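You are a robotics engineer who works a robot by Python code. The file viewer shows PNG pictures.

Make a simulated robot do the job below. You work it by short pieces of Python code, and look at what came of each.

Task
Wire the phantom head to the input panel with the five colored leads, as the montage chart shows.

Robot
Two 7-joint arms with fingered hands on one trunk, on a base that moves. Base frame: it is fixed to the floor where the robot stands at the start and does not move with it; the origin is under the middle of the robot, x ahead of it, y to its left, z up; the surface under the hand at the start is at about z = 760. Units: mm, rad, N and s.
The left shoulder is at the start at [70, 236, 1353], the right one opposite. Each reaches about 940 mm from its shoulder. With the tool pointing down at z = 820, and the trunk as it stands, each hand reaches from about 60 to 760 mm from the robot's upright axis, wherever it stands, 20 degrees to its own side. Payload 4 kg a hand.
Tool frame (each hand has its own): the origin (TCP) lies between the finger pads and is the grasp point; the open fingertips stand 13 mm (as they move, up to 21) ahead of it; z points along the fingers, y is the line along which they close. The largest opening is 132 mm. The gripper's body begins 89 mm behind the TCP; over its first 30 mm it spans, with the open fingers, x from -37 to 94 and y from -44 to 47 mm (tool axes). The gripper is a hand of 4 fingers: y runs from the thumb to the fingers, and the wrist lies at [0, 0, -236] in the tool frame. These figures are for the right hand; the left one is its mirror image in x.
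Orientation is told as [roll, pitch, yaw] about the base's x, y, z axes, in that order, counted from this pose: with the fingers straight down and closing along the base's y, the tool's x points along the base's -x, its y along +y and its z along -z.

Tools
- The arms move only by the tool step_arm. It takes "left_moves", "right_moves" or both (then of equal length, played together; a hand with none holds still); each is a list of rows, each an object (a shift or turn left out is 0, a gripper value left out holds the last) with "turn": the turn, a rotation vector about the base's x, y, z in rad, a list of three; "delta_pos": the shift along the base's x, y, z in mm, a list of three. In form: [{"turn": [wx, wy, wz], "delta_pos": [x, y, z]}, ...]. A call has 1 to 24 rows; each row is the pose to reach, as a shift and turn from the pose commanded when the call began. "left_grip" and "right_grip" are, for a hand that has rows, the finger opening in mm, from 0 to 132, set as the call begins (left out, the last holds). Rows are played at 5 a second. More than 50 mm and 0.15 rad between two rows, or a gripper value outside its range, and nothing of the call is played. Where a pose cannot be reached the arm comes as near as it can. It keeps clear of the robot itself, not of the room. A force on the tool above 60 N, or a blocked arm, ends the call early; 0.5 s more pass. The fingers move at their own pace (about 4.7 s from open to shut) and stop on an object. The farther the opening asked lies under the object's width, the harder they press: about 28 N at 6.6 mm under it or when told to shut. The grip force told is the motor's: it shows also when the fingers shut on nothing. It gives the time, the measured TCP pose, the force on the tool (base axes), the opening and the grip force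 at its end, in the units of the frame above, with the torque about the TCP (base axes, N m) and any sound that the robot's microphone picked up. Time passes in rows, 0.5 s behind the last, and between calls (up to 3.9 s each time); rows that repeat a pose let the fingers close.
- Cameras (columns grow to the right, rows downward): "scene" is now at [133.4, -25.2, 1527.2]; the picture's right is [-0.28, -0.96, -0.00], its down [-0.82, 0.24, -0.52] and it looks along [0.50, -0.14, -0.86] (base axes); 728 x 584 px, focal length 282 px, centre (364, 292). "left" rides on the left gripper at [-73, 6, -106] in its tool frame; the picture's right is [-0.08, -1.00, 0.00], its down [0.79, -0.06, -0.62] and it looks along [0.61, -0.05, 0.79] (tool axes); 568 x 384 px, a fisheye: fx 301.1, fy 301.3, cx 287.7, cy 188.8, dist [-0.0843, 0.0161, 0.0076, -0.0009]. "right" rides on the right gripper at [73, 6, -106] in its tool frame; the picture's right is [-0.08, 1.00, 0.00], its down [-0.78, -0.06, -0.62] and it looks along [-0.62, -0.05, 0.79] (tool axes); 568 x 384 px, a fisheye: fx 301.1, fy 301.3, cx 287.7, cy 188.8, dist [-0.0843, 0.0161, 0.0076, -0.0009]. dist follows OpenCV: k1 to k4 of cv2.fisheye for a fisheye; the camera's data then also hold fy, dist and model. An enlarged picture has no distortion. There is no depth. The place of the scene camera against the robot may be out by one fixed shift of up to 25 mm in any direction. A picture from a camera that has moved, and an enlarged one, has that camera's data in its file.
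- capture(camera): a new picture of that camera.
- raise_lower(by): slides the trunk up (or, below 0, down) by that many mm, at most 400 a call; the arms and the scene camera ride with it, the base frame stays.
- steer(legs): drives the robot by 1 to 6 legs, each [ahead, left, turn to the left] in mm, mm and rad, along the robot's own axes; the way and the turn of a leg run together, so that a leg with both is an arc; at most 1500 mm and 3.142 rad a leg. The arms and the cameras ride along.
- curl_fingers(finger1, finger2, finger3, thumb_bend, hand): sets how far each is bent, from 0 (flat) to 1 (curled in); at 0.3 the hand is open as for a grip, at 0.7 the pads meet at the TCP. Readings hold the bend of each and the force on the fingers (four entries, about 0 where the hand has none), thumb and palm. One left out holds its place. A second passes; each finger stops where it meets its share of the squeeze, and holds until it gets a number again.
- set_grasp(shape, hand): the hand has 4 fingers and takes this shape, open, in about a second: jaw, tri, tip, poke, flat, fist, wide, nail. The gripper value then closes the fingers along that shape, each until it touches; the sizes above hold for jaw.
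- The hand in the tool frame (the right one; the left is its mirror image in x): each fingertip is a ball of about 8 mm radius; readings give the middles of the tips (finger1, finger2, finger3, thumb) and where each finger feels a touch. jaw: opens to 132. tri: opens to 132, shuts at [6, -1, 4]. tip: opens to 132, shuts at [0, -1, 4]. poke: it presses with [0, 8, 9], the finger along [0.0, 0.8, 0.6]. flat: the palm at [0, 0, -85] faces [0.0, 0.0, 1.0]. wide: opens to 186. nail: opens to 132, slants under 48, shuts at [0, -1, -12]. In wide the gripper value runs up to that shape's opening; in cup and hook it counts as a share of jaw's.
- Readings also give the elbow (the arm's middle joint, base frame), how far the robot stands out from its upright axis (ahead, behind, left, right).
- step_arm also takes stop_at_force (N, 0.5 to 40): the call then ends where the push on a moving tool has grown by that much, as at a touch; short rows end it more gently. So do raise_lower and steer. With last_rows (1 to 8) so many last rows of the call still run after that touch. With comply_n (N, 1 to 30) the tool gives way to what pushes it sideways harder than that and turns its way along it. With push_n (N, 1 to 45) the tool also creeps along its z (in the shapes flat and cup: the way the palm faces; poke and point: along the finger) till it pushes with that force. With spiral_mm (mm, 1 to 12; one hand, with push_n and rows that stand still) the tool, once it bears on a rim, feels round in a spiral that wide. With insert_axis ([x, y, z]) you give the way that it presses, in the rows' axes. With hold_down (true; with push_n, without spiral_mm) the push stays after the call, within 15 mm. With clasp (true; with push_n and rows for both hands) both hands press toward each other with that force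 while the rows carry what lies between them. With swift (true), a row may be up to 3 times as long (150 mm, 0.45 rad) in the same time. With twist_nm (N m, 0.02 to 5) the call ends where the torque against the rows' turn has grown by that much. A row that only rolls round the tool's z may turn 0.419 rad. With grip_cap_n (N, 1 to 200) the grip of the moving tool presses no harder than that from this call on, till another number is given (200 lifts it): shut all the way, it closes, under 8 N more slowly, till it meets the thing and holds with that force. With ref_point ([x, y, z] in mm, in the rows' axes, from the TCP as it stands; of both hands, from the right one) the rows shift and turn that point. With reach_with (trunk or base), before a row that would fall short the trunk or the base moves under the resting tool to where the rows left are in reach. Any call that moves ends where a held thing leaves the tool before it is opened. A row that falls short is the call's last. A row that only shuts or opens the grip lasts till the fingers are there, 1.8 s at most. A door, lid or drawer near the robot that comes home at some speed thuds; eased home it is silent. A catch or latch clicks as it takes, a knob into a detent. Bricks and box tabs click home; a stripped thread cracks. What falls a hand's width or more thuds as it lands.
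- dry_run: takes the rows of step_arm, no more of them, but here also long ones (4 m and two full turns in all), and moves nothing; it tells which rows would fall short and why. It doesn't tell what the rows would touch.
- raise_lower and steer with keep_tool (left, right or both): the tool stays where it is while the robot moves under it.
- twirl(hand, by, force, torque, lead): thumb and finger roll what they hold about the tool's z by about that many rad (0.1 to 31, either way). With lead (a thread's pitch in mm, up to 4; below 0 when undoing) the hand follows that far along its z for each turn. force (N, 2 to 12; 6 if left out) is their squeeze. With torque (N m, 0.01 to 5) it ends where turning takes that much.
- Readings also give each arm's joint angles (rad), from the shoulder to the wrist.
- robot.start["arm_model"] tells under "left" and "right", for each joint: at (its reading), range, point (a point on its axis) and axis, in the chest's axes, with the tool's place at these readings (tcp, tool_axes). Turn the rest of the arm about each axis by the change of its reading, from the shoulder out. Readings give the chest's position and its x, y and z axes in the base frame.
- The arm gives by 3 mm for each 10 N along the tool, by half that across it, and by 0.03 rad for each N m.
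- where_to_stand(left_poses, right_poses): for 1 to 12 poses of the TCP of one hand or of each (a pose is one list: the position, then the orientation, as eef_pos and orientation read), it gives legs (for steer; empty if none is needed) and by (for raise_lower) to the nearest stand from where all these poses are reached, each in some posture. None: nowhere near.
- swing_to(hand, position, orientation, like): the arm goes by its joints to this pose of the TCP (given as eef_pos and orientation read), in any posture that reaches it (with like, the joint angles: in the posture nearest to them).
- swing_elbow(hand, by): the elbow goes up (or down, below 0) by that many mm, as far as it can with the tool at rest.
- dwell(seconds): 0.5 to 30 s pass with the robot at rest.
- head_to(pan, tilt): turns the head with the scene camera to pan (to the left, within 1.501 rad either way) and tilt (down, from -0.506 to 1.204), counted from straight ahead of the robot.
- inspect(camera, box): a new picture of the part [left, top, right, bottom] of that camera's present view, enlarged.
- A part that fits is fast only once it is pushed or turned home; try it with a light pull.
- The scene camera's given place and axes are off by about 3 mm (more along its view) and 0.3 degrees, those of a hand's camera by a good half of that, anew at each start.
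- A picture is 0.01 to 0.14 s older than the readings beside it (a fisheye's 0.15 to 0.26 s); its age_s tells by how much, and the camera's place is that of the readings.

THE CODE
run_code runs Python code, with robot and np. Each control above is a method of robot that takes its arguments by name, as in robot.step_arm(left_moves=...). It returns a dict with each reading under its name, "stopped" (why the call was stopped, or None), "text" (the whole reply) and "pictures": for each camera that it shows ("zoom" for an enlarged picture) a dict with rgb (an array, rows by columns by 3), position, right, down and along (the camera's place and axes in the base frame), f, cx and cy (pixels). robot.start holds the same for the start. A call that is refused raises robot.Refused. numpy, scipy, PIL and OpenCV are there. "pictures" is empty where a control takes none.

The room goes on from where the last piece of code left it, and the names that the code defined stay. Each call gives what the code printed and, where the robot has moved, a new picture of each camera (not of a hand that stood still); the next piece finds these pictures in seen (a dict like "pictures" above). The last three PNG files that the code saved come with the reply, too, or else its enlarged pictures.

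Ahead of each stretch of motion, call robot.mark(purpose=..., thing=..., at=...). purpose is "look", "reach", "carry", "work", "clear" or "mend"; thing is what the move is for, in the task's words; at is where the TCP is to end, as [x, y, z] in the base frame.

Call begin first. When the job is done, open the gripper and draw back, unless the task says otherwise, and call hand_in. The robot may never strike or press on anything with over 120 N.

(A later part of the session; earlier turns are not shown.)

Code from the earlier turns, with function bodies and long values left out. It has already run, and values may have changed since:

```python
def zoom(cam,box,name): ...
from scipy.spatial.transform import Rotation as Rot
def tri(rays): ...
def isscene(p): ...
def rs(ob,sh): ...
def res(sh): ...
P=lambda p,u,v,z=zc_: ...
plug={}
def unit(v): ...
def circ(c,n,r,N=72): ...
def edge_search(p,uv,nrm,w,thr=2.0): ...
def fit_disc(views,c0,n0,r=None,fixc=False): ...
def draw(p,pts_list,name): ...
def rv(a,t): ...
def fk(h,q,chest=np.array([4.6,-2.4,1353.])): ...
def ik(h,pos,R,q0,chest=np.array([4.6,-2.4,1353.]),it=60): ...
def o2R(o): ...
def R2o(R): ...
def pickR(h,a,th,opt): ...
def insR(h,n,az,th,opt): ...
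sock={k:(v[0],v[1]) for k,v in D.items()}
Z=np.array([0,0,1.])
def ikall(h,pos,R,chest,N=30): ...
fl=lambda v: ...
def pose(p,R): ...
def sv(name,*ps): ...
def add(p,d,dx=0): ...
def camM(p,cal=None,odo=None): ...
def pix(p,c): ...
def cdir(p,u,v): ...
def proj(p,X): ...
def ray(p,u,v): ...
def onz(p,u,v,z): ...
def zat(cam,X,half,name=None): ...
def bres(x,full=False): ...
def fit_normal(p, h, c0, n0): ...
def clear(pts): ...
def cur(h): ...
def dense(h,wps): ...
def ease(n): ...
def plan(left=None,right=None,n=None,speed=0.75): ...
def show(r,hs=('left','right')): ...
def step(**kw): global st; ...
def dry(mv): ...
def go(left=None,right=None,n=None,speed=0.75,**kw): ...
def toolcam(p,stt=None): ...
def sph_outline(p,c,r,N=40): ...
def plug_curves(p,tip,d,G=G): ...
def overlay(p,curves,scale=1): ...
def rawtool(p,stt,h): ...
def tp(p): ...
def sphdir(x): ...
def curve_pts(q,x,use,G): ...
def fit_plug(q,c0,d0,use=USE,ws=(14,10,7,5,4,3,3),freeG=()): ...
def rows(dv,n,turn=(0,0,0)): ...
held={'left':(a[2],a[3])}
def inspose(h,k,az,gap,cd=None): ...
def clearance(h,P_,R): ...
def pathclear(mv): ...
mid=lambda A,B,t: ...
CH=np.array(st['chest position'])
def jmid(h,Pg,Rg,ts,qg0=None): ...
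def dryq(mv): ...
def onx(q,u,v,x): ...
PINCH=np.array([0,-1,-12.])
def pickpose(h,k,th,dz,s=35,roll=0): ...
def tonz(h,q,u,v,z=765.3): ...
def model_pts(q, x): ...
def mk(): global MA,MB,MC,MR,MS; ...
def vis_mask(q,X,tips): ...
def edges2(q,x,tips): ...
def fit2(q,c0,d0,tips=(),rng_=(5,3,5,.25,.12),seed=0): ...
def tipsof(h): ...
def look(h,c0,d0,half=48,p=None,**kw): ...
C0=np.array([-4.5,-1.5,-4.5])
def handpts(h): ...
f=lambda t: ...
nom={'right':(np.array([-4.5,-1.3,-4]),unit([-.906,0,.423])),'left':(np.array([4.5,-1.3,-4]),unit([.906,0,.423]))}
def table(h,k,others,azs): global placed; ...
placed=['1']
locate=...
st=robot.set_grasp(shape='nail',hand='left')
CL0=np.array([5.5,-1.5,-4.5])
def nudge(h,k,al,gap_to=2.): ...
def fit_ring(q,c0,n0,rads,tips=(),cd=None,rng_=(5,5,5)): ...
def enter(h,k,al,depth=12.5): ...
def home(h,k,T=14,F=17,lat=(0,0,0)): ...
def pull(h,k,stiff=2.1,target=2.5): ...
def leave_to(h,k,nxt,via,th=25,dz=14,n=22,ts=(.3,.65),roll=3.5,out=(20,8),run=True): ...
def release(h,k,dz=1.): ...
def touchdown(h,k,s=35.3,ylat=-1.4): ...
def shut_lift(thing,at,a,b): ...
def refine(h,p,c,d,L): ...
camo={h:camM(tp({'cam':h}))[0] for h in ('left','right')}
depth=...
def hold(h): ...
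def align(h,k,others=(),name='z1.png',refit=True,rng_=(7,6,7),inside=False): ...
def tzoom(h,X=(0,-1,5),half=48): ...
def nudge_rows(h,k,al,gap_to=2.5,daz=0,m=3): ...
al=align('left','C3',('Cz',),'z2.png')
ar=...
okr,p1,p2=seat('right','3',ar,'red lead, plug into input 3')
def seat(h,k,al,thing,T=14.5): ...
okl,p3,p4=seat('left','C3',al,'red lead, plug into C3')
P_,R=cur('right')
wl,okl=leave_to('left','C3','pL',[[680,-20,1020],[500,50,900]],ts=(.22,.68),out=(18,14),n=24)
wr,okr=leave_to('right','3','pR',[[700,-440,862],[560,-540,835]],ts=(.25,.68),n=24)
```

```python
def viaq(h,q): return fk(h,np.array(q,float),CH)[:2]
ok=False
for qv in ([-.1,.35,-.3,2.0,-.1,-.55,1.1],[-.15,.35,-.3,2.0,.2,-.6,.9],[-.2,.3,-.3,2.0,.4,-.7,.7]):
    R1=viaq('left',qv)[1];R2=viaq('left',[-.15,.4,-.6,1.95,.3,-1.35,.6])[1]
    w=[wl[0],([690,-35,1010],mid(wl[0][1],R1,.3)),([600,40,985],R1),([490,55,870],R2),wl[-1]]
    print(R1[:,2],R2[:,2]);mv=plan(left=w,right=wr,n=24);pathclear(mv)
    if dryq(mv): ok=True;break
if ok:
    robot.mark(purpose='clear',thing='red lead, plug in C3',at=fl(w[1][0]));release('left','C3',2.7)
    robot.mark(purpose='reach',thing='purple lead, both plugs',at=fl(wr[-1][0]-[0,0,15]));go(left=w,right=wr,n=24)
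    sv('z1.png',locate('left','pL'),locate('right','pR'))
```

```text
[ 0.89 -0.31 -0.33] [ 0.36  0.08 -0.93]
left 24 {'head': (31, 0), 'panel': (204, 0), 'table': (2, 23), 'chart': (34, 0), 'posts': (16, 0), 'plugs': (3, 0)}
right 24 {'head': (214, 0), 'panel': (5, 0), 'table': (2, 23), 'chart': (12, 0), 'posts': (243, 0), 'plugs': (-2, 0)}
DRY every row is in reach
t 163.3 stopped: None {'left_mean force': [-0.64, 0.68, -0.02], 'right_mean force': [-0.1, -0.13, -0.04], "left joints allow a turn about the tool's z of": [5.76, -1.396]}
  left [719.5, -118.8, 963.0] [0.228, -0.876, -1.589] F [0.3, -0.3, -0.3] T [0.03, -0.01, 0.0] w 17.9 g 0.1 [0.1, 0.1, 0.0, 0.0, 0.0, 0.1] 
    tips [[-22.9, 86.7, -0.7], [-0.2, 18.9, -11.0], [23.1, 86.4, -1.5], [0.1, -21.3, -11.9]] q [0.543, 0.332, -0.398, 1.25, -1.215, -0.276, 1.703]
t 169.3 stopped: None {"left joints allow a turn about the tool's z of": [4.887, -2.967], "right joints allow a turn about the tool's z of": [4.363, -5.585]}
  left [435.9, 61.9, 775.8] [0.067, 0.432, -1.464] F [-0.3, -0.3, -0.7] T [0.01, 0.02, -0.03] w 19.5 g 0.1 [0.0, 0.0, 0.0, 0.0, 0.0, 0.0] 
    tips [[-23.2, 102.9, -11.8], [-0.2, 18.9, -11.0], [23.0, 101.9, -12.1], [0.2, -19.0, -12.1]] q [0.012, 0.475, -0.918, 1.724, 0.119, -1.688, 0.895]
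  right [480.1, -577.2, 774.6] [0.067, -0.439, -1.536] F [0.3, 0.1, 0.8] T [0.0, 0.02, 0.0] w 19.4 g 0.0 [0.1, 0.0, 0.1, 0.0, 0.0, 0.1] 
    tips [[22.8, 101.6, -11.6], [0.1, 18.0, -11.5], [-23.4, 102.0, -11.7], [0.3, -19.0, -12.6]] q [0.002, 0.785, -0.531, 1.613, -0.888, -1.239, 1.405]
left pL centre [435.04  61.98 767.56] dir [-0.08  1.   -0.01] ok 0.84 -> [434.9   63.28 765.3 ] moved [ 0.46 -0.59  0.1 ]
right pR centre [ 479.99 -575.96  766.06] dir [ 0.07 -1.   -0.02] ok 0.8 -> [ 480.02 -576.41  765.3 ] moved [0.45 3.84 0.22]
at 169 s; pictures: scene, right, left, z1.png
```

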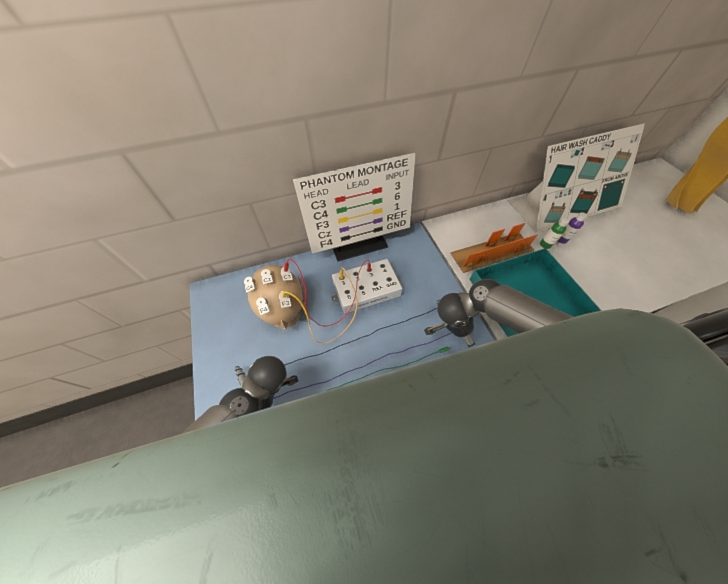

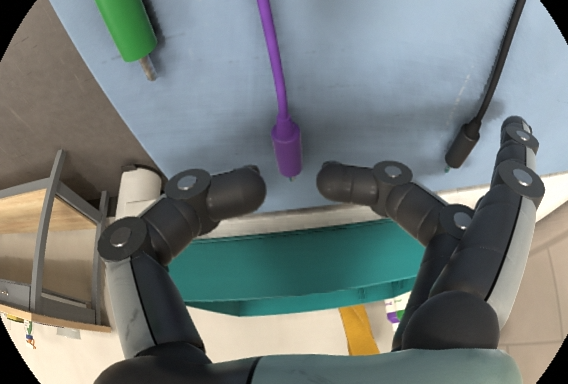

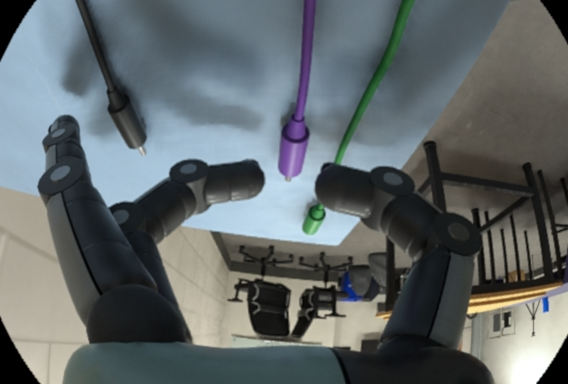

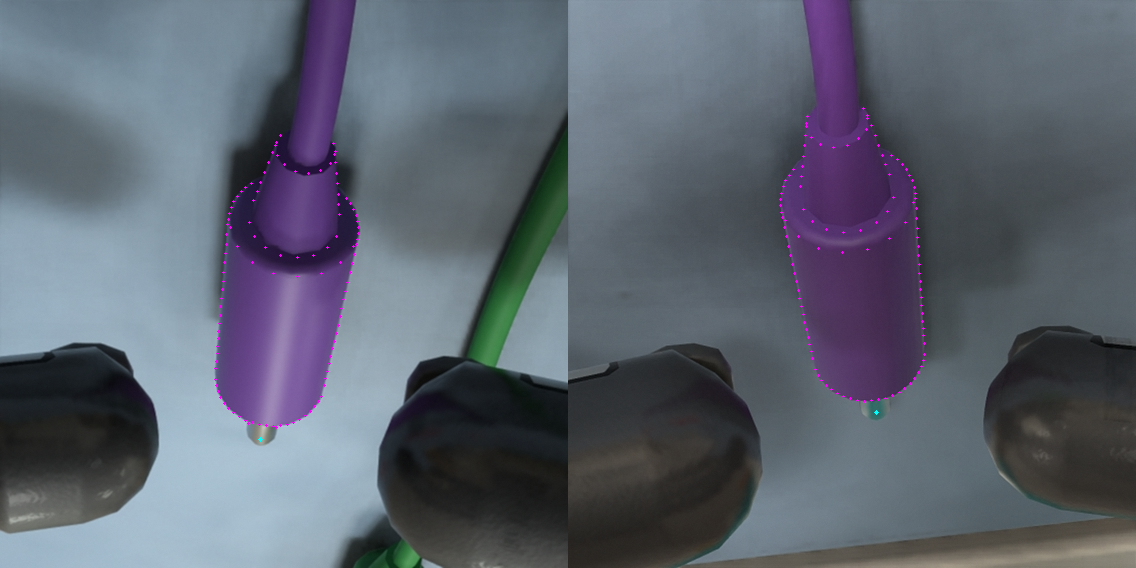

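```python
b=dict(seen['left']);b['cam']='left';q=tp(b)
print('green cable',[tonz('left',q,*uv,763.5) for uv in ((340,158),(350,130),(362,108))],'black',[tonz('left',q,*uv,767) for uv in ((112,92),(143,153))])
def touchdown(h,k,s=35.3,ylat=-1.4,push=0):
    P_,R=cur(h);A,d=plug[k];c=R.T@(A-d*28-P_);p=tzoom(h,c,55)
    c1,d1,ok,im=fit2(tp(p),c,R.T@d,tipsof(h),(7,7,7,.1,.2));assert ok>.6,ok
    dw=unit(R@d1*[1,1,0]);off=R@(c1-[0,ylat,-12])-dw*(s-28);H=-off[2]-4.3;xy=off*[1,1,0];print(h,'shift',xy,'down',H,'yaw err',d1[1])
    sd=unit(R[:,1]*[1,1,0])
    if push: L=[(0,H*.25),(0,H*.5),(1,H-5.3)]+[(push*u,H-5.3*(1-u**3)-1*u**3) for u in (.2,.4,.6,.8,1)]+[(push,z) for z in np.arange(H,H+5,1.1)]
    else: L=[(0,z) for z in sorted(set([z for z in (H*.25,H*.5,H-5) if z<H-4.9]+list(np.arange(H-2.5,H+5,1.1))))]
    step(**{h+'_moves':[{'delta_pos':fl(xy*min(1,(i+1)/2)+sd*x_-Z*z)} for i,(x_,z) in enumerate(L)]},stop_at_force=3.5)
    d0=R.T@dw;dn=unit(Z-d0*d0[2]);r=look(h,PINCH+d0*(s-28)+dn*4.5-[0,3 if push else 0,0],d0,half=60,rng_=(6,5,6,.15,.3))
    depth[h]=np.linalg.norm(r[2]-camo[h])+.4;return r
robot.mark(purpose='reach',thing='purple lead, left plug',at=fl(pickpose('left','pL',25,-1)[0]+[22,0,0]));a=touchdown('left','pL',s=34.7,push=24)
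robot.mark(purpose='reach',thing='purple lead, right plug',at=fl(pickpose('right','pR',25,-1)[0]));b=touchdown('right','pR')
sv('z1.png',a[1],b[1])
```

```text
green cable [array([411.69,  66.99, 763.5 ]), array([413.8 ,  45.37, 763.5 ]), array([413.53,  30.94, 763.5 ])] black [array([516.49,  36.09, 767.  ]), array([512.93,  83.55, 767.  ])]
left shift [ 1.33 -1.15 -0.  ] down 14.979807286656111 yaw err 0.0006338007555385609
t 172.4 stopped: stopped in row 13 (left hand): the force on the tool changed by as much as was asked; the commanded pose now lies on the row's line, as far along as the tool got {'left_touch': [None, None, None, [-5.8, -19.8, -4.7]], "left joints allow a turn about the tool's z of": [5.061, -3.142], 'stopped in row 13 (left hand)': "the force on the tool changed by as much as was asked; the commanded pose now lies on the row's line, as far along as the tool got"}
  left [460.5, 62.3, 758.9] [0.066, 0.435, -1.466] F [-0.2, -1.7, 0.6] T [0.0, 0.03, 0.0] w 19.2 g 0.1 [0.0, 0.0, 0.1, 0.1, 1.6, 0.1] 
    tips [[-22.8, 102.4, -12.6], [-0.2, 18.9, -11.0], [23.0, 101.9, -12.1], [-0.5, -20.1, -13.2]] q [0.045, 0.426, -0.883, 1.621, 0.105, -1.642, 0.859]
left plug c [ 3.02 -3.97 -6.55] d [0.895, 0.086, 0.437] theta 25.9 s 32.8 h 3.7 ok 0.75
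right shift [ 2.26  2.97 -0.  ] down 14.246461850936463 yaw err 0.005967153214129987
t 174.6 stopped: stopped in row 8 (right hand): the force on the tool changed by as much as was asked; the commanded pose now lies on the row's line, as far along as the tool got {'left_touch': [None, None, None, [-6.2, -19.6, -3.8]], 'right_touch': [None, None, None, [6.4, -21.0, -4.3]], "right joints allow a turn about the tool's z of": [4.189, -5.585], 'stopped in row 8 (right hand)': "the force on the tool changed by as much as was asked; the commanded pose now lies on the row's line, as far along as the tool got"}
  right [482.5, -574.5, 760.1] [0.065, -0.436, -1.537] F [-0.2, 1.2, -0.1] T [0.02, 0.01, 0.01] w 19.2 g 0.1 [0.1, 0.0, 0.0, 0.1, 0.9, 0.1] 
    tips [[23.5, 103.0, -12.4], [0.1, 18.0, -11.5], [-23.4, 102.0, -11.7], [0.3, -19.0, -12.6]] q [0.031, 0.784, -0.6, 1.567, -0.805, -1.215, 1.367]
right plug c [-5.24 -2.12 -4.61] d [-0.904, 0.004, 0.428] theta 25.3 s 35.9 h 4.4 ok 0.78
at 175 s; pictures: scene, right, left, z1.png
```

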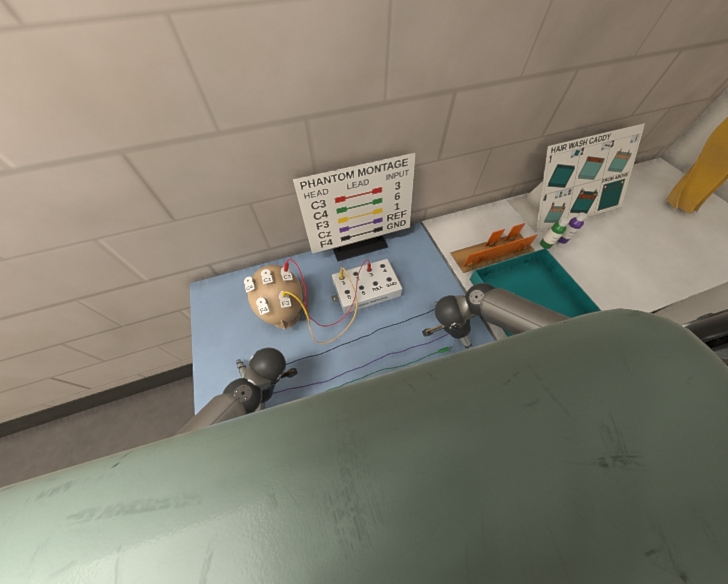

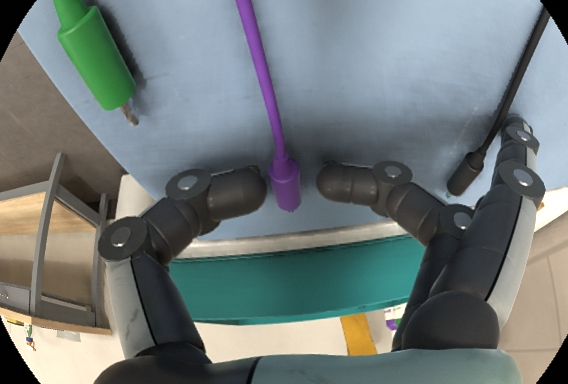

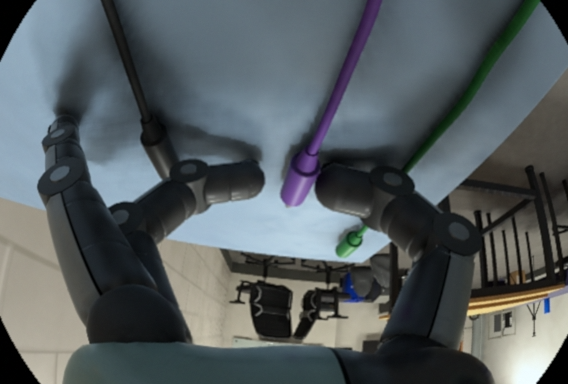

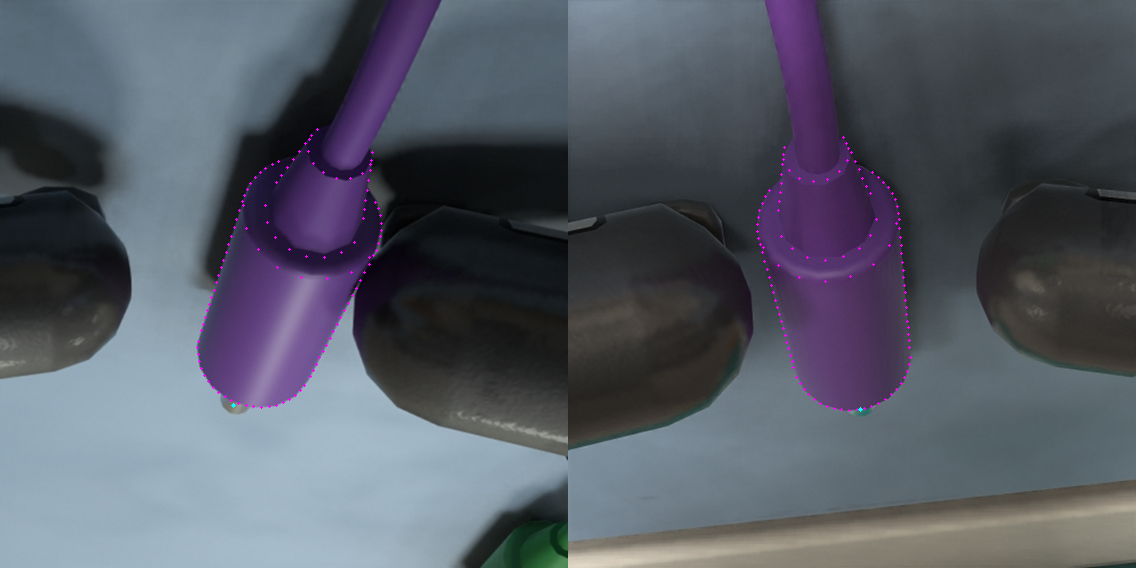

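```python
def shut_lift(thing,at,a,b):
    mv={}
    for h,r in (('left',a),('right',b)):
        P_,R=cur(h);dw=unit(R@r[3]*[1,1,0]);d0=unit(R@(r[3]*[1,0,1])*[1,1,0]);yaw=np.cross(d0,dw)[2];yaw=yaw if abs(yaw)>.03 else 0
        s_=28+(r[2]-PINCH)@r[3];ds=np.clip(s_-(34.7 if h=='left' else 35.3),-2,2);ds=ds if abs(ds)>1.2 else 0
        pv=R@PINCH;dp=pv-rv(Z,yaw)@pv+dw*ds*.8-Z*.9
        mv[h+'_moves']=[{'delta_pos':fl(dp),'turn':[0,0,float(yaw)]}]*2
    step(**mv,left_grip=0,right_grip=0,grip_cap_n=14)
    if min(st['left_grasp_force'],st['right_grasp_force'])<4.5 or max(st['left_width'],st['right_width'])>7.6:
        step(left_moves=rows([0,0,0],2),right_moves=rows([0,0,0],2))
    robot.mark(purpose='carry',thing=thing,at=fl(at))
    L=((0,4),(1.5,11),(4,20),(7,27))
    step(left_moves=[{'delta_pos':[0,-y,z]} for y,z in L],right_moves=[{'delta_pos':[0,y,z]} for y,z in L],left_grip=0,right_grip=0,grip_cap_n=14)
    held['left']=(CL0.copy(),nom['left'][1]);held['right']=(C0.copy(),nom['right'][1])
    sv('z1.png',hold('left'),hold('right'))
depth['left']+=1.3
shut_lift('purple lead',sock['REF'][0]+[0,0,16],a,b)
print(depth)
```

```text
t 175.5 stopped: None {'left_touch': [None, [-1.0, 5.6, -8.3], None, [-2.4, -9.4, -7.9]], 'right_touch': [None, [0.4, 5.6, -8.9], None, [2.4, -10.0, -6.6]], "left joints allow a turn about the tool's z of": [5.061, -3.316], "right joints allow a turn about the tool's z of": [4.189, -5.585]}
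  left [461.2, 62.0, 759.2] [0.062, 0.435, -1.553] F [-0.4, 0.8, 1.1] T [-0.01, 0.0, -0.02] w 6.5 g 9.6 [0.2, 2.4, 0.1, 0.0, 3.1, 0.0] 
    tips [[-22.8, 102.4, -12.6], [0.3, 10.8, -9.9], [23.0, 101.9, -12.1], [0.1, -14.2, -11.2]] q [0.056, 0.447, -0.918, 1.634, 0.079, -1.623, 0.836]
  right [482.4, -574.1, 759.6] [0.068, -0.436, -1.539] F [-0.5, -0.5, 3.6] T [0.02, -0.01, 0.0] w 6.3 g 11.8 [0.1, 2.9, 0.0, 0.1, 3.8, 0.1] 
    tips [[23.5, 103.0, -12.4], [0.0, 11.6, -10.2], [-23.4, 102.0, -11.7], [0.4, -14.3, -11.8]] q [0.033, 0.78, -0.602, 1.567, -0.803, -1.216, 1.367]
t 176.8 stopped: None {'left_touch': [None, [1.2, 4.3, -7.3], None, [1.1, -6.3, -8.2]], 'right_touch': [None, [-1.0, 4.2, -7.7], None, [-1.4, -6.8, -8.5]], "left joints allow a turn about the tool's z of": [4.887, -2.967], "right joints allow a turn about the tool's z of": [4.363, -5.585]}
  left [461.0, 53.7, 784.2] [0.062, 0.435, -1.553] F [-0.3, 1.4, 0.3] T [0.02, 0.01, -0.03] w 5.3 g 6.5 [0.0, 5.7, 0.0, 0.1, 5.6, 0.0] 
    tips [[-23.3, 80.7, 2.1], [-0.2, 9.9, -10.3], [22.9, 84.9, 0.3], [0.1, -13.9, -13.4]] q [0.056, 0.457, -0.913, 1.716, 0.079, -1.695, 0.833]
  right [483.3, -565.5, 787.4] [0.065, -0.436, -1.535] F [0.7, -0.3, -0.4] T [0.0, 0.01, -0.01] w 5.5 g 5.9 [0.0, 6.0, 0.0, 0.0, 6.2, 0.0] 
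    tips [[22.9, 83.0, 2.0], [0.3, 9.8, -10.4], [-22.6, 83.9, 0.8], [-0.3, -14.5, -12.6]] q [-0.021, 0.742, -0.456, 1.646, -0.969, -1.297, 1.424]
left plug c [ 4.76 -2.05 -4.72] d [0.91, -0.006, 0.415] theta 24.5 s 35.4 h 4.6 ok 0.7
   held [ 4.37 -2.   -5.24] [0.908, -0.006, 0.42] tip shift [-1.08 -0.67 -0.84]
right plug c [-6.89 -1.4  -2.86] d [-0.917, -0.002, 0.399] theta 23.5 s 38.0 h 5.6 ok 0.74
   held [-5.67 -1.31 -4.38] [-0.912, -0.005, 0.411] tip shift [-1.32  0.04 -0.23]
{'left': np.float64(127.1134938388943), 'right': np.float64(126.91354561915155)}
at 177 s; pictures: scene, right, left, z1.png
```

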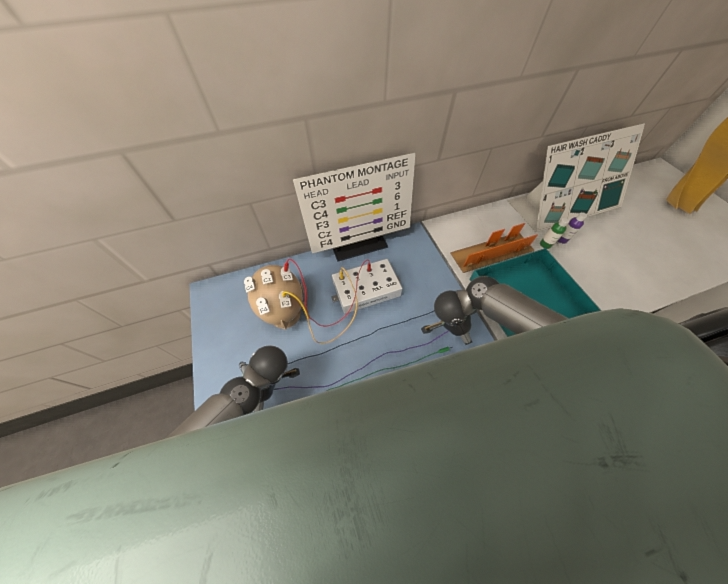

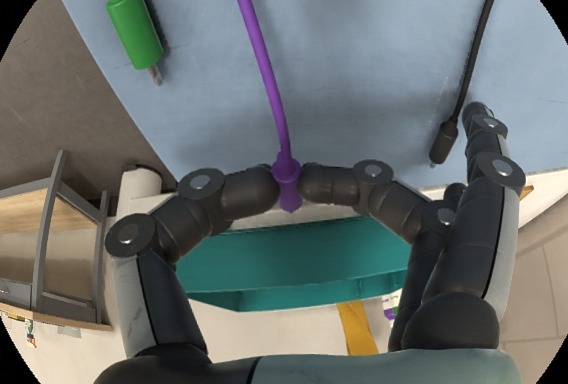

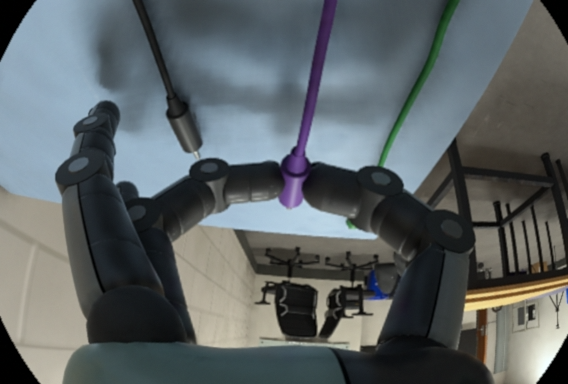

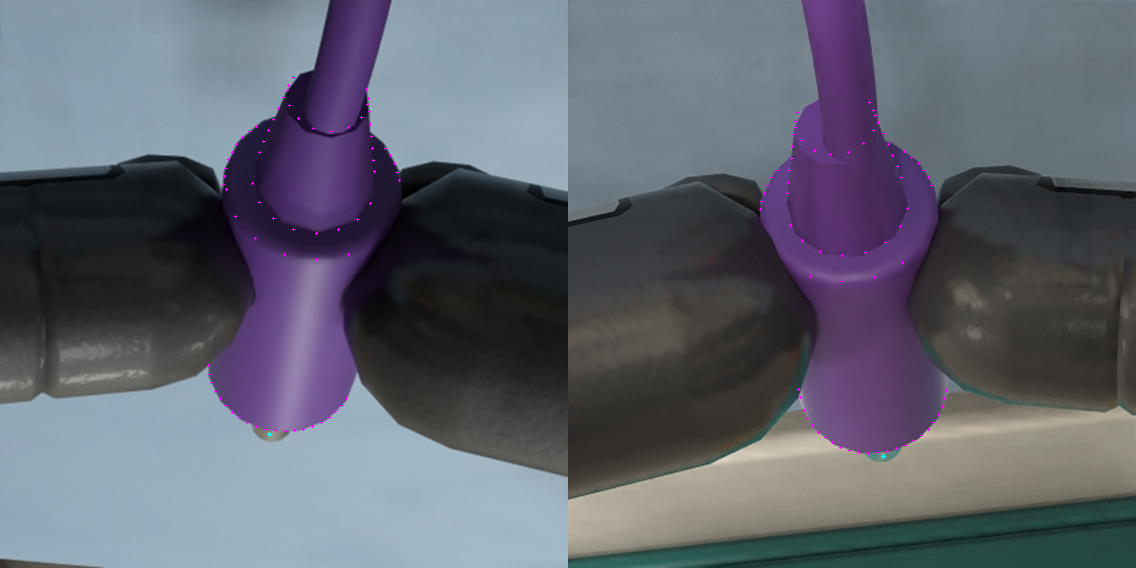

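```python
azl,azr=-65,-42
for a_ in (-50,-65,-80): print(a_,{k:round(v) for k,v in clearance('left',*inspose('left','Cz',a_,-14.5)).items()})
print({k:round(v) for k,v in clearance('right',*inspose('right','REF',azr,-14.5)).items()})
RL1=viaq('left',[-.15,.4,-.6,1.95,.2,-1.5,.7])[1];RL2=viaq('left',[-.3,.3,-.3,2.2,0,-1.0,.85])[1]
Pgr,Rgr=inspose('right','REF',azr,7);Rr=cur('right')[1]
print(RL1[:,2],RL2[:,2],Rgr[:,2])
wl=[([475,35,845],RL1),([520,10,960],RL2)];wr=[([500,-535,822],mid(Rr,Rgr,.15)),([565,-470,875],mid(Rr,Rgr,.5))]
mv=plan(left=wl,right=wr,n=18);pathclear(mv)
if dryq(mv):
    step(**mv);sv('z1.png',hold('left'),hold('right'))
```

```text
-50 {'head': 26, 'panel': 232, 'table': 196, 'chart': 50, 'posts': 8, 'plugs': 27}
-65 {'head': 26, 'panel': 238, 'table': 198, 'chart': 40, 'posts': 8, 'plugs': 42}
-80 {'head': 26, 'panel': 241, 'table': 198, 'chart': 35, 'posts': 8, 'plugs': 47}
{'head': 116, 'panel': 8, 'table': 39, 'chart': 134, 'posts': 106, 'plugs': 37}
[ 0.23  0.13 -0.96] [ 0.73 -0.16 -0.67] [ 0.68 -0.61 -0.41]
left 18 {'head': (70, 7), 'panel': (239, 0), 'table': (14, 0), 'chart': (259, 17), 'posts': (61, 10), 'plugs': (123, 13)}
right 18 {'head': (292, 17), 'panel': (104, 4), 'table': (18, 0), 'chart': (228, 17), 'posts': (290, 17), 'plugs': (205, 17)}
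DRY every row is in reach
t 180.8 stopped: None {'left_touch': [None, [1.4, 3.6, -7.5], None, [1.2, -7.6, -7.3]], 'right_touch': [None, [-1.1, 4.1, -7.4], None, [-0.7, -7.4, -8.3]], "left joints allow a turn about the tool's z of": [4.014, -2.443], "right joints allow a turn about the tool's z of": [2.618, -6.283]}
  left [521.4, 10.6, 961.0] [0.748, -0.434, -1.354] F [-0.5, 0.1, 0.3] T [0.01, 0.01, -0.02] w 5.3 g 6.2 [0.1, 5.8, 0.0, 0.0, 5.8, 0.0] 
    tips [[-22.5, 78.1, 3.1], [0.1, 9.9, -10.0], [23.4, 77.9, 3.6], [0.1, -13.9, -13.4]] q [-0.546, 0.471, -0.421, 2.311, 0.286, -0.819, 0.764]
  right [565.0, -470.4, 875.2] [0.615, 0.313, -2.498] F [-1.0, 0.1, 0.2] T [-0.03, 0.03, 0.01] w 5.5 g 5.9 [0.0, 5.8, 0.1, 0.0, 6.1, 0.1] 
    tips [[22.1, 78.1, 3.9], [0.3, 9.8, -10.4], [-23.8, 79.3, 3.6], [-0.3, -14.5, -12.6]] q [0.141, 0.937, -1.084, 1.974, 0.468, -1.232, 1.803]
left plug c [ 5.58 -1.84 -3.31] d [0.92, -0.002, 0.392] theta 23.1 s 36.5 h 5.8 ok 0.68
   held [ 4.21 -1.7  -5.1 ] [0.913, -0.002, 0.407] tip shift [ 0.    0.41 -0.21]
right plug c [-7.06 -1.43 -2.68] d [-0.919, 0.0, 0.394] theta 23.2 s 38.2 h 5.8 ok 0.8
   held [-5.67 -1.34 -4.39] [-0.914, -0.0, 0.407] tip shift [-0.06  0.11 -0.13]
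at 181 s; pictures: scene, right, left, z1.png
```

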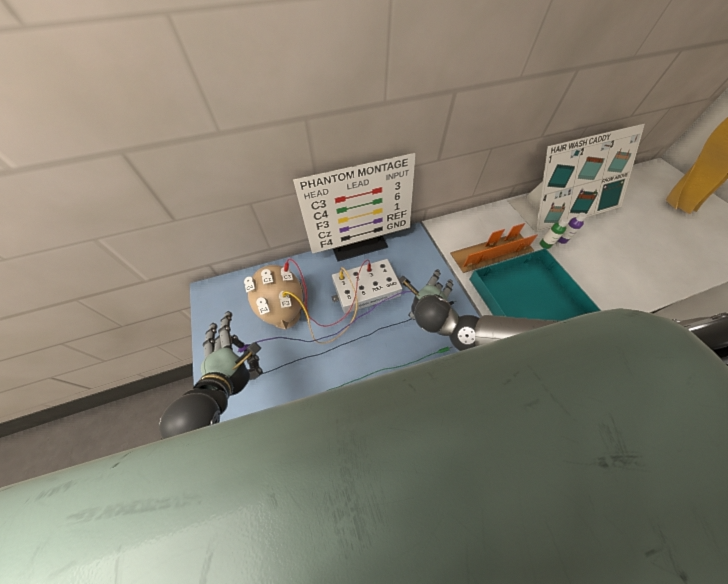

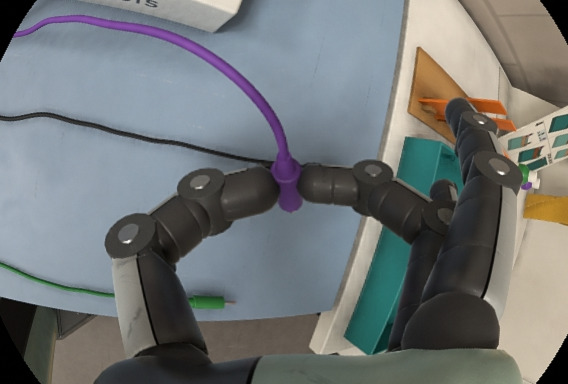

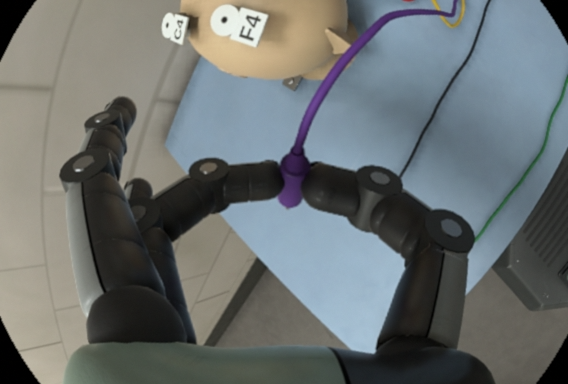

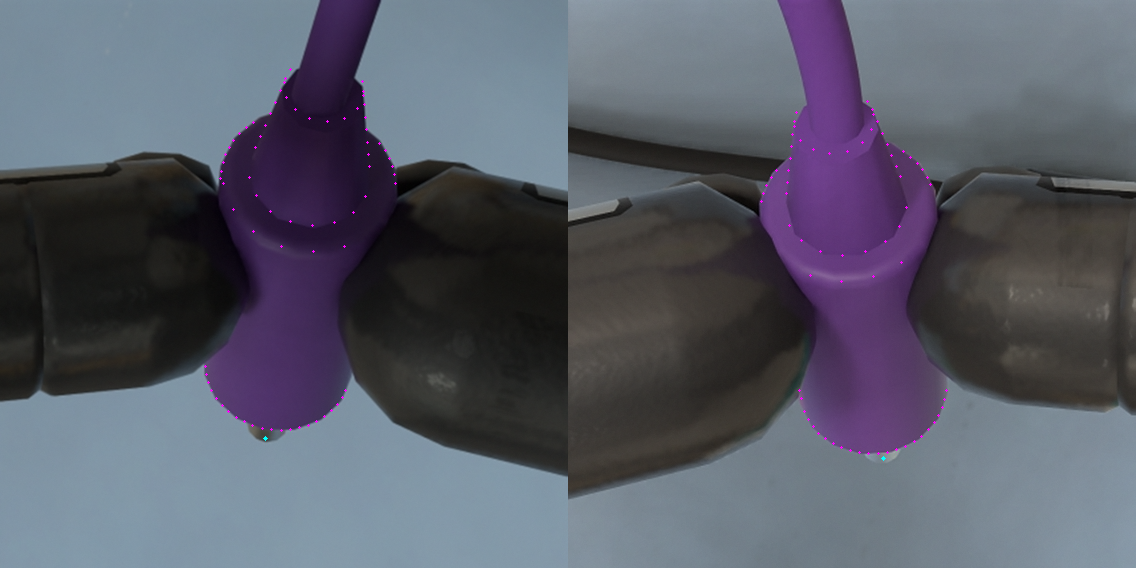

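```python
BI={'left':np.array([-2.8,3.4,.5]),'right':np.array([-1.5,2,-.5])}
def hov(h,k,az,g): P_,R=inspose(h,k,az,g);return P_+BI[h],R
azl=-55
Pgl,Rgl=hov('left','Cz',azl,7);Pgr,Rgr=hov('right','REF',azr,8);Rl=cur('left')[1];Rr=cur('right')[1]
wl=[([575,-20,1040],mid(Rl,Rgl,.5)),([675,-52,1052],mid(Rl,Rgl,.92)),hov('left','Cz',azl,22),(Pgl,Rgl)]
wr=[([665,-405,872],mid(Rr,Rgr,.8)),hov('right','REF',azr,18),(Pgr,Rgr)]
mv=plan(left=wl,right=wr,n=24);pathclear(mv)
if dryq(mv):
    step(**mv)
    ar=align('right','REF',('GND','6','4'),'z1.png');al=align('left','Cz',('C4','F4'),'z2.png')
    sv('z3.png',zat('scene',[660,-230,860],75))
```

```text
left 24 {'head': (47, 23), 'panel': (251, 23), 'table': (187, 0), 'chart': (51, 23), 'posts': (29, 23), 'plugs': (44, 23)}
right 24 {'head': (122, 23), 'panel': (17, 23), 'table': (60, 23), 'chart': (136, 22), 'posts': (106, 23), 'plugs': (41, 23)}
DRY every row is in reach
t 186.7 stopped: None {'left_touch': [None, [0.8, 4.3, -6.4], None, [0.7, -7.8, -7.4]], 'right_touch': [None, [-1.3, 3.6, -7.6], None, [-0.4, -6.7, -8.0]], "left joints allow a turn about the tool's z of": [5.585, -1.396], "right joints allow a turn about the tool's z of": [1.047, -6.283]}
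  left [712.2, -61.8, 1002.3] [0.231, -1.198, -1.17] F [-0.5, 0.4, -0.7] T [-0.02, 0.04, -0.02] w 5.3 g 6.1 [0.0, 5.7, 0.0, 0.0, 5.7, 0.0] 
    tips [[-22.5, 78.1, 3.1], [0.1, 9.9, -10.0], [23.4, 77.9, 3.6], [0.1, -13.9, -13.4]] q [0.176, 0.532, -0.342, 1.649, -0.712, -0.066, 1.972]
  right [694.4, -370.2, 849.4] [-0.007, 1.155, 2.409] F [0.0, -1.1, 0.2] T [0.0, 0.0, 0.0] w 5.5 g 5.8 [0.0, 6.0, 0.0, 0.1, 6.0, 0.0] 
    tips [[22.1, 78.1, 3.9], [0.3, 9.8, -10.4], [-23.8, 79.3, 3.6], [-0.3, -14.5, -12.6]] q [0.304, 0.049, -1.044, 0.963, 1.351, -0.693, 2.159]
right plug c [-6.73 -1.4  -3.04] d [-0.916, -0.002, 0.401] theta 23.6 s 37.8 h 5.5 ok 0.72
   held [-5.63 -1.3  -4.36] [-0.913, -0.004, 0.409] tip shift [ 0.07 -0.07  0.1 ]
right REF lateral [-0.38  1.14  0.  ] gap 8.1 tilt [-0.002, 0.009, 0.0] inliers 88 96 depths [159.25 159.78 160.02 159.59] socket seen at [-2.75  1.4  -0.17]
left plug c [ 5.43 -1.79 -3.56] d [0.918, -0.002, 0.397] theta 23.4 s 36.3 h 5.6 ok 0.76
   held [ 4.25 -1.67 -5.12] [0.912, -0.004, 0.41] tip shift [-0.01 -0.04  0.07]
left Cz lateral [ 1.28 -0.51  0.13] gap 9.5 tilt [0.008, -0.004, 0.001] inliers 48 86 depths [160.06 161.87 161.91] socket seen at [-2.9   1.34  0.5 ]
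at 187 s; pictures: scene, right, left, z1.png, z2.png, z3.png
```

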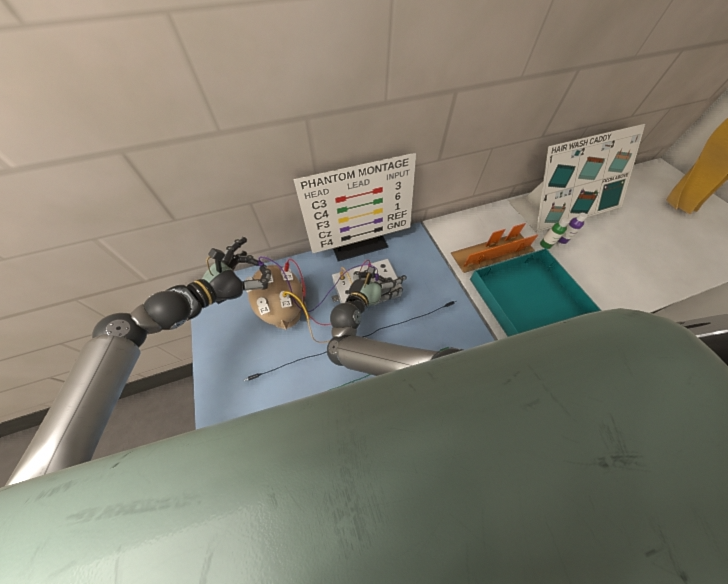

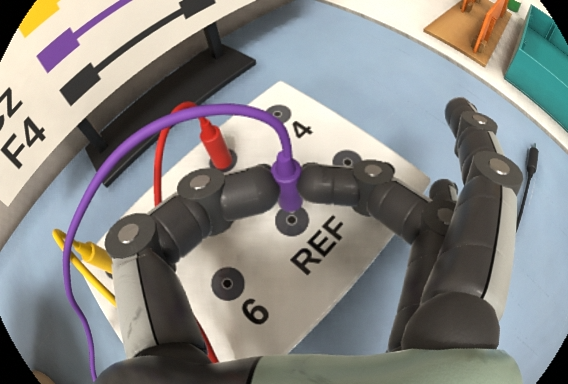

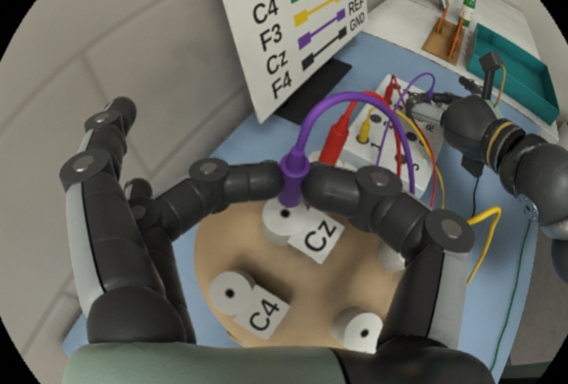

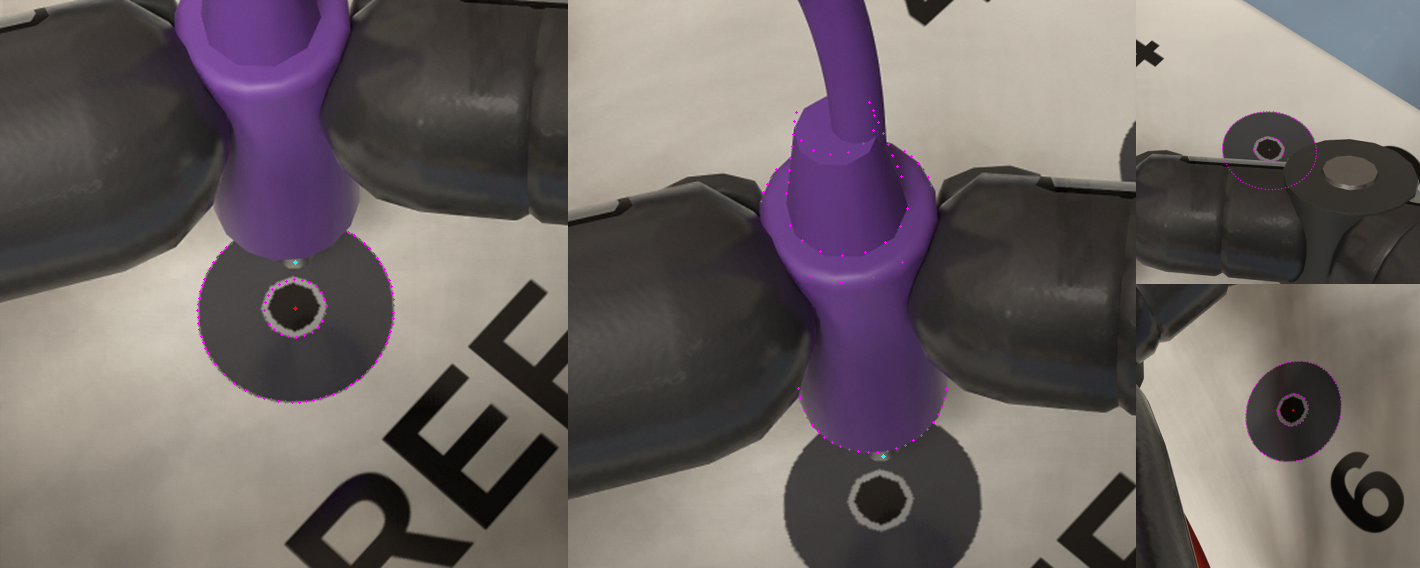

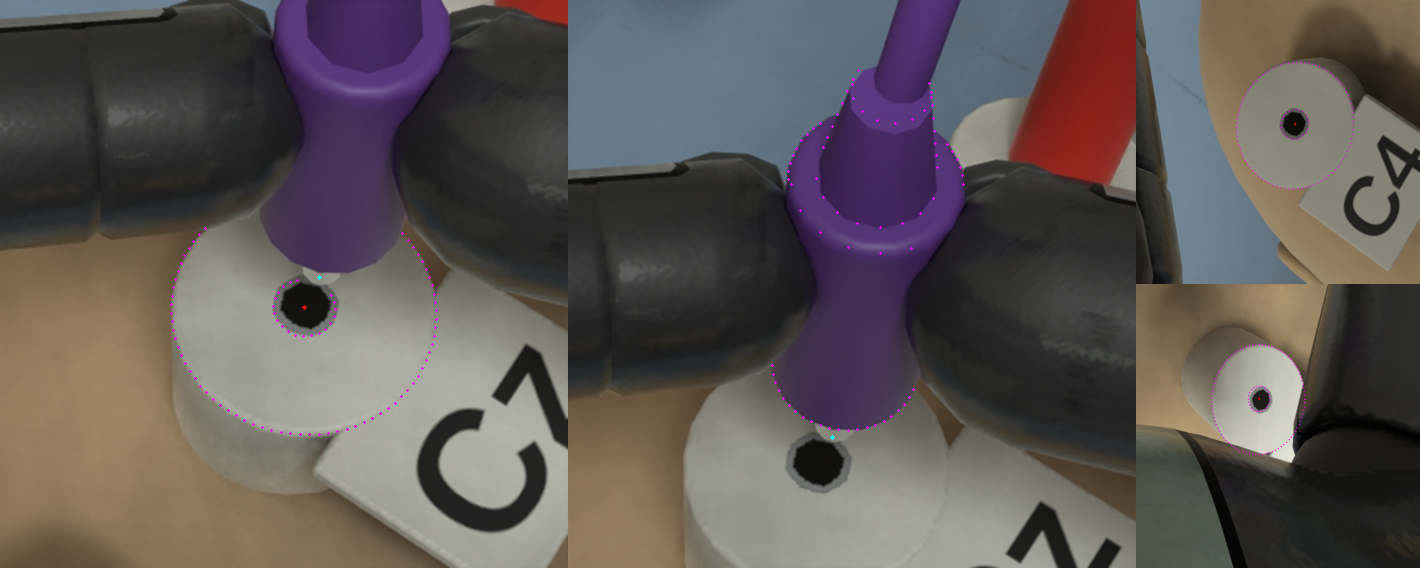

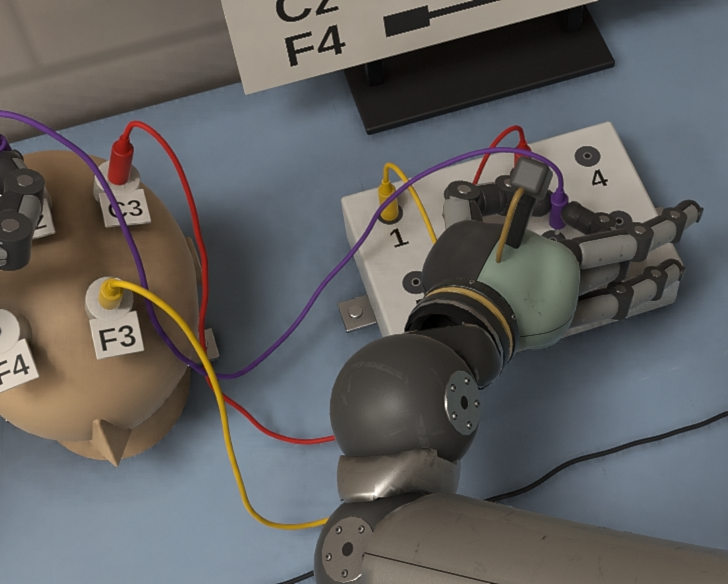

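```python
def both_enter(kl,kr,ol,orr,thing,al,ar):
    mv={**nudge_rows('right',kr,ar),**nudge_rows('left',kl,al,3)}
    assert dryq(mv)
    robot.mark(purpose='carry',thing=f'{thing}, plugs for {kl} and input {kr}',at=fl(cur('right')[0]-Z*(ar[1]+14.5)))
    step(**mv)
    al=align('left',kl,ol,'z2.png')
    if np.linalg.norm(al[0])<1.8 and al[1]>.5:
        robot.mark(purpose='work',thing=f'{thing}, plug into {kl}',at=fl(cur('left')[0]-sock[kl][1]*(al[1]+14.5)))
        R=cur('left')[1];n=sock[kl][1];fw=unit(R[:,2]-n*(R[:,2]@n))
        enter('left',kl,(al[0]+fw*.1,al[1],al[2]));al=align('left',kl,ol,'z2.png')
    else: print('LEFT NOT ENTERED')
    ar=align('right',kr,orr,'z1.png')
    if np.linalg.norm(ar[0])<1.8 and ar[1]>.5:
        robot.mark(purpose='work',thing=f'{thing}, plug into input {kr}',at=fl(cur('right')[0]-Z*(ar[1]+14.5)))
        enter('right',kr,ar);ar=align('right',kr,orr,'z1.png')
    else: print('RIGHT NOT ENTERED')
    return al,ar
al,ar=both_enter('Cz','REF',('C4','F4'),('GND','6','4'),'purple lead',al,ar)
```

```text
DRY every row is in reach
t 187.6 stopped: None {'left_touch': [None, [1.9, 4.0, -7.3], None, [1.3, -6.7, -7.5]], 'right_touch': [None, [-1.1, 4.5, -8.0], None, [-1.0, -7.8, -7.4]], "left joints allow a turn about the tool's z of": [5.585, -1.396], "right joints allow a turn about the tool's z of": [1.047, -6.283]}
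  left [715.0, -61.9, 995.4] [0.231, -1.198, -1.17] F [-0.3, -0.7, -1.1] T [0.0, 0.04, 0.01] w 5.3 g 6.4 [0.1, 5.7, 0.1, 0.0, 5.7, 0.1] 
    tips [[-22.5, 78.1, 3.1], [0.1, 9.9, -10.0], [23.4, 77.9, 3.6], [0.1, -13.9, -13.4]] q [0.178, 0.525, -0.347, 1.627, -0.707, -0.056, 1.957]
  right [695.1, -369.8, 843.3] [-0.007, 1.155, 2.409] F [0.4, 0.1, 0.3] T [0.02, -0.03, 0.0] w 5.5 g 6.3 [0.0, 6.0, 0.0, 0.0, 6.0, 0.0] 
    tips [[22.1, 78.1, 3.9], [0.3, 9.8, -10.4], [-23.8, 79.3, 3.6], [-0.3, -14.5, -12.6]] q [0.305, 0.037, -1.038, 0.929, 1.332, -0.679, 2.187]
left plug c [ 5.47 -1.8  -3.53] d [0.918, -0.003, 0.396] theta 23.3 s 36.4 h 5.6 ok 0.73
   held [ 4.26 -1.67 -5.13] [0.911, -0.004, 0.411] tip shift [-0.   -0.    0.02]
left Cz lateral [0.55 0.82 0.06] gap 3.3 tilt [0.009, -0.004, 0.001] inliers 45 76 depths [155.85 155.99 154.85] socket seen at [-1.45  2.51 -0.37]
t 190.4 stopped: stopped in row 11 (left hand): the force on the tool changed by as much as was asked; the commanded pose now lies on the row's line, as far along as the tool got {'left_touch': [None, [3.4, 4.5, -5.9], None, [2.3, -7.5, -5.8]], 'right_touch': [None, [-0.9, 3.7, -8.1], None, [-1.2, -7.3, -7.4]], "left joints allow a turn about the tool's z of": [5.585, -1.571], 'stopped in row 11 (left hand)': "the force on the tool changed by as much as was asked; the commanded pose now lies on the row's line, as far along as the tool got"}
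  left [715.8, -60.4, 984.0] [0.23, -1.198, -1.169] F [-0.2, -0.9, 0.1] T [0.0, 0.0, -0.01] w 5.3 g 13.5 [0.0, 11.8, 0.1, 0.1, 12.1, 0.1] 
    tips [[-22.5, 78.1, 3.1], [0.3, 9.6, -11.1], [23.4, 77.9, 3.6], [0.0, -14.3, -11.4]] q [0.182, 0.518, -0.354, 1.592, -0.702, -0.038, 1.932]
left plug c [ 5.17 -2.18 -3.81] d [0.917, -0.016, 0.399] theta 23.5 s 36.0 h 5.4 ok 0.77
   held [ 4.17 -2.07 -5.1 ] [0.912, -0.017, 0.409] tip shift [-0.06 -0.76 -0.05]
left Cz lateral [ 0.66 -0.51  0.07] gap -5.9 tilt [0.014, -0.016, 0.001] inliers 30 43 depths [150.14 146.87] socket seen at [-2.15  2.2  -2.54]
right plug c [-7.05 -1.44 -2.66] d [-0.918, -0.001, 0.397] theta 23.4 s 38.2 h 5.8 ok 0.73
   held [-5.65 -1.37 -4.37] [-0.913, -0.003, 0.408] tip shift [-0.03 -0.03 -0.04]
right REF lateral [-0.25  1.4   0.  ] gap 1.4 tilt [-0.001, 0.007, 0.0] inliers 79 85 depths [153.07 153.68 153.75 153.3 ] socket seen at [-1.93  2.83  1.02]
t 193.2 stopped: stopped in row 11 (right hand): the force on the tool changed by as much as was asked; the commanded pose now lies on the row's line, as far along as the tool got {'left_touch': [None, [1.0, 4.8, -7.3], None, [2.5, -6.6, -7.4]], 'right_touch': [None, [-1.8, 4.0, -6.2], None, [-2.8, -7.2, -5.8]], "right joints allow a turn about the tool's z of": [0.873, -6.283], 'stopped in row 11 (right hand)': "the force on the tool changed by as much as was asked; the commanded pose now lies on the row's line, as far along as the tool got"}
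  right [694.5, -367.4, 833.1] [-0.004, 1.152, 2.412] F [0.3, 1.0, -2.8] T [-0.01, -0.01, 0.02] w 4.0 g 14.0 [0.1, 11.6, 0.0, 0.1, 12.3, 0.1] 
    tips [[22.1, 78.1, 3.9], [0.6, 9.7, -10.0], [-23.0, 76.1, 4.2], [0.2, -13.5, -12.5]] q [0.304, 0.012, -1.025, 0.873, 1.306, -0.653, 2.225]
right plug c [-6.74 -1.6  -2.44] d [-0.92, -0.01, 0.392] theta 23.1 s 38.0 h 6.1 ok 0.76
   held [-5.37 -1.5  -4.16] [-0.914, -0.012, 0.405] tip shift [ 0.25 -0.37  0.13]
right REF lateral [ 0.18 -0.31  0.  ] gap -8.8 tilt [-0.011, 0.008, 0.0] inliers 42 42 depths [144.37 144.76 144.85 144.49] socket seen at [-1.8   2.97  0.62]
at 193 s; pictures: scene, right, left, z2.png, z1.png
```

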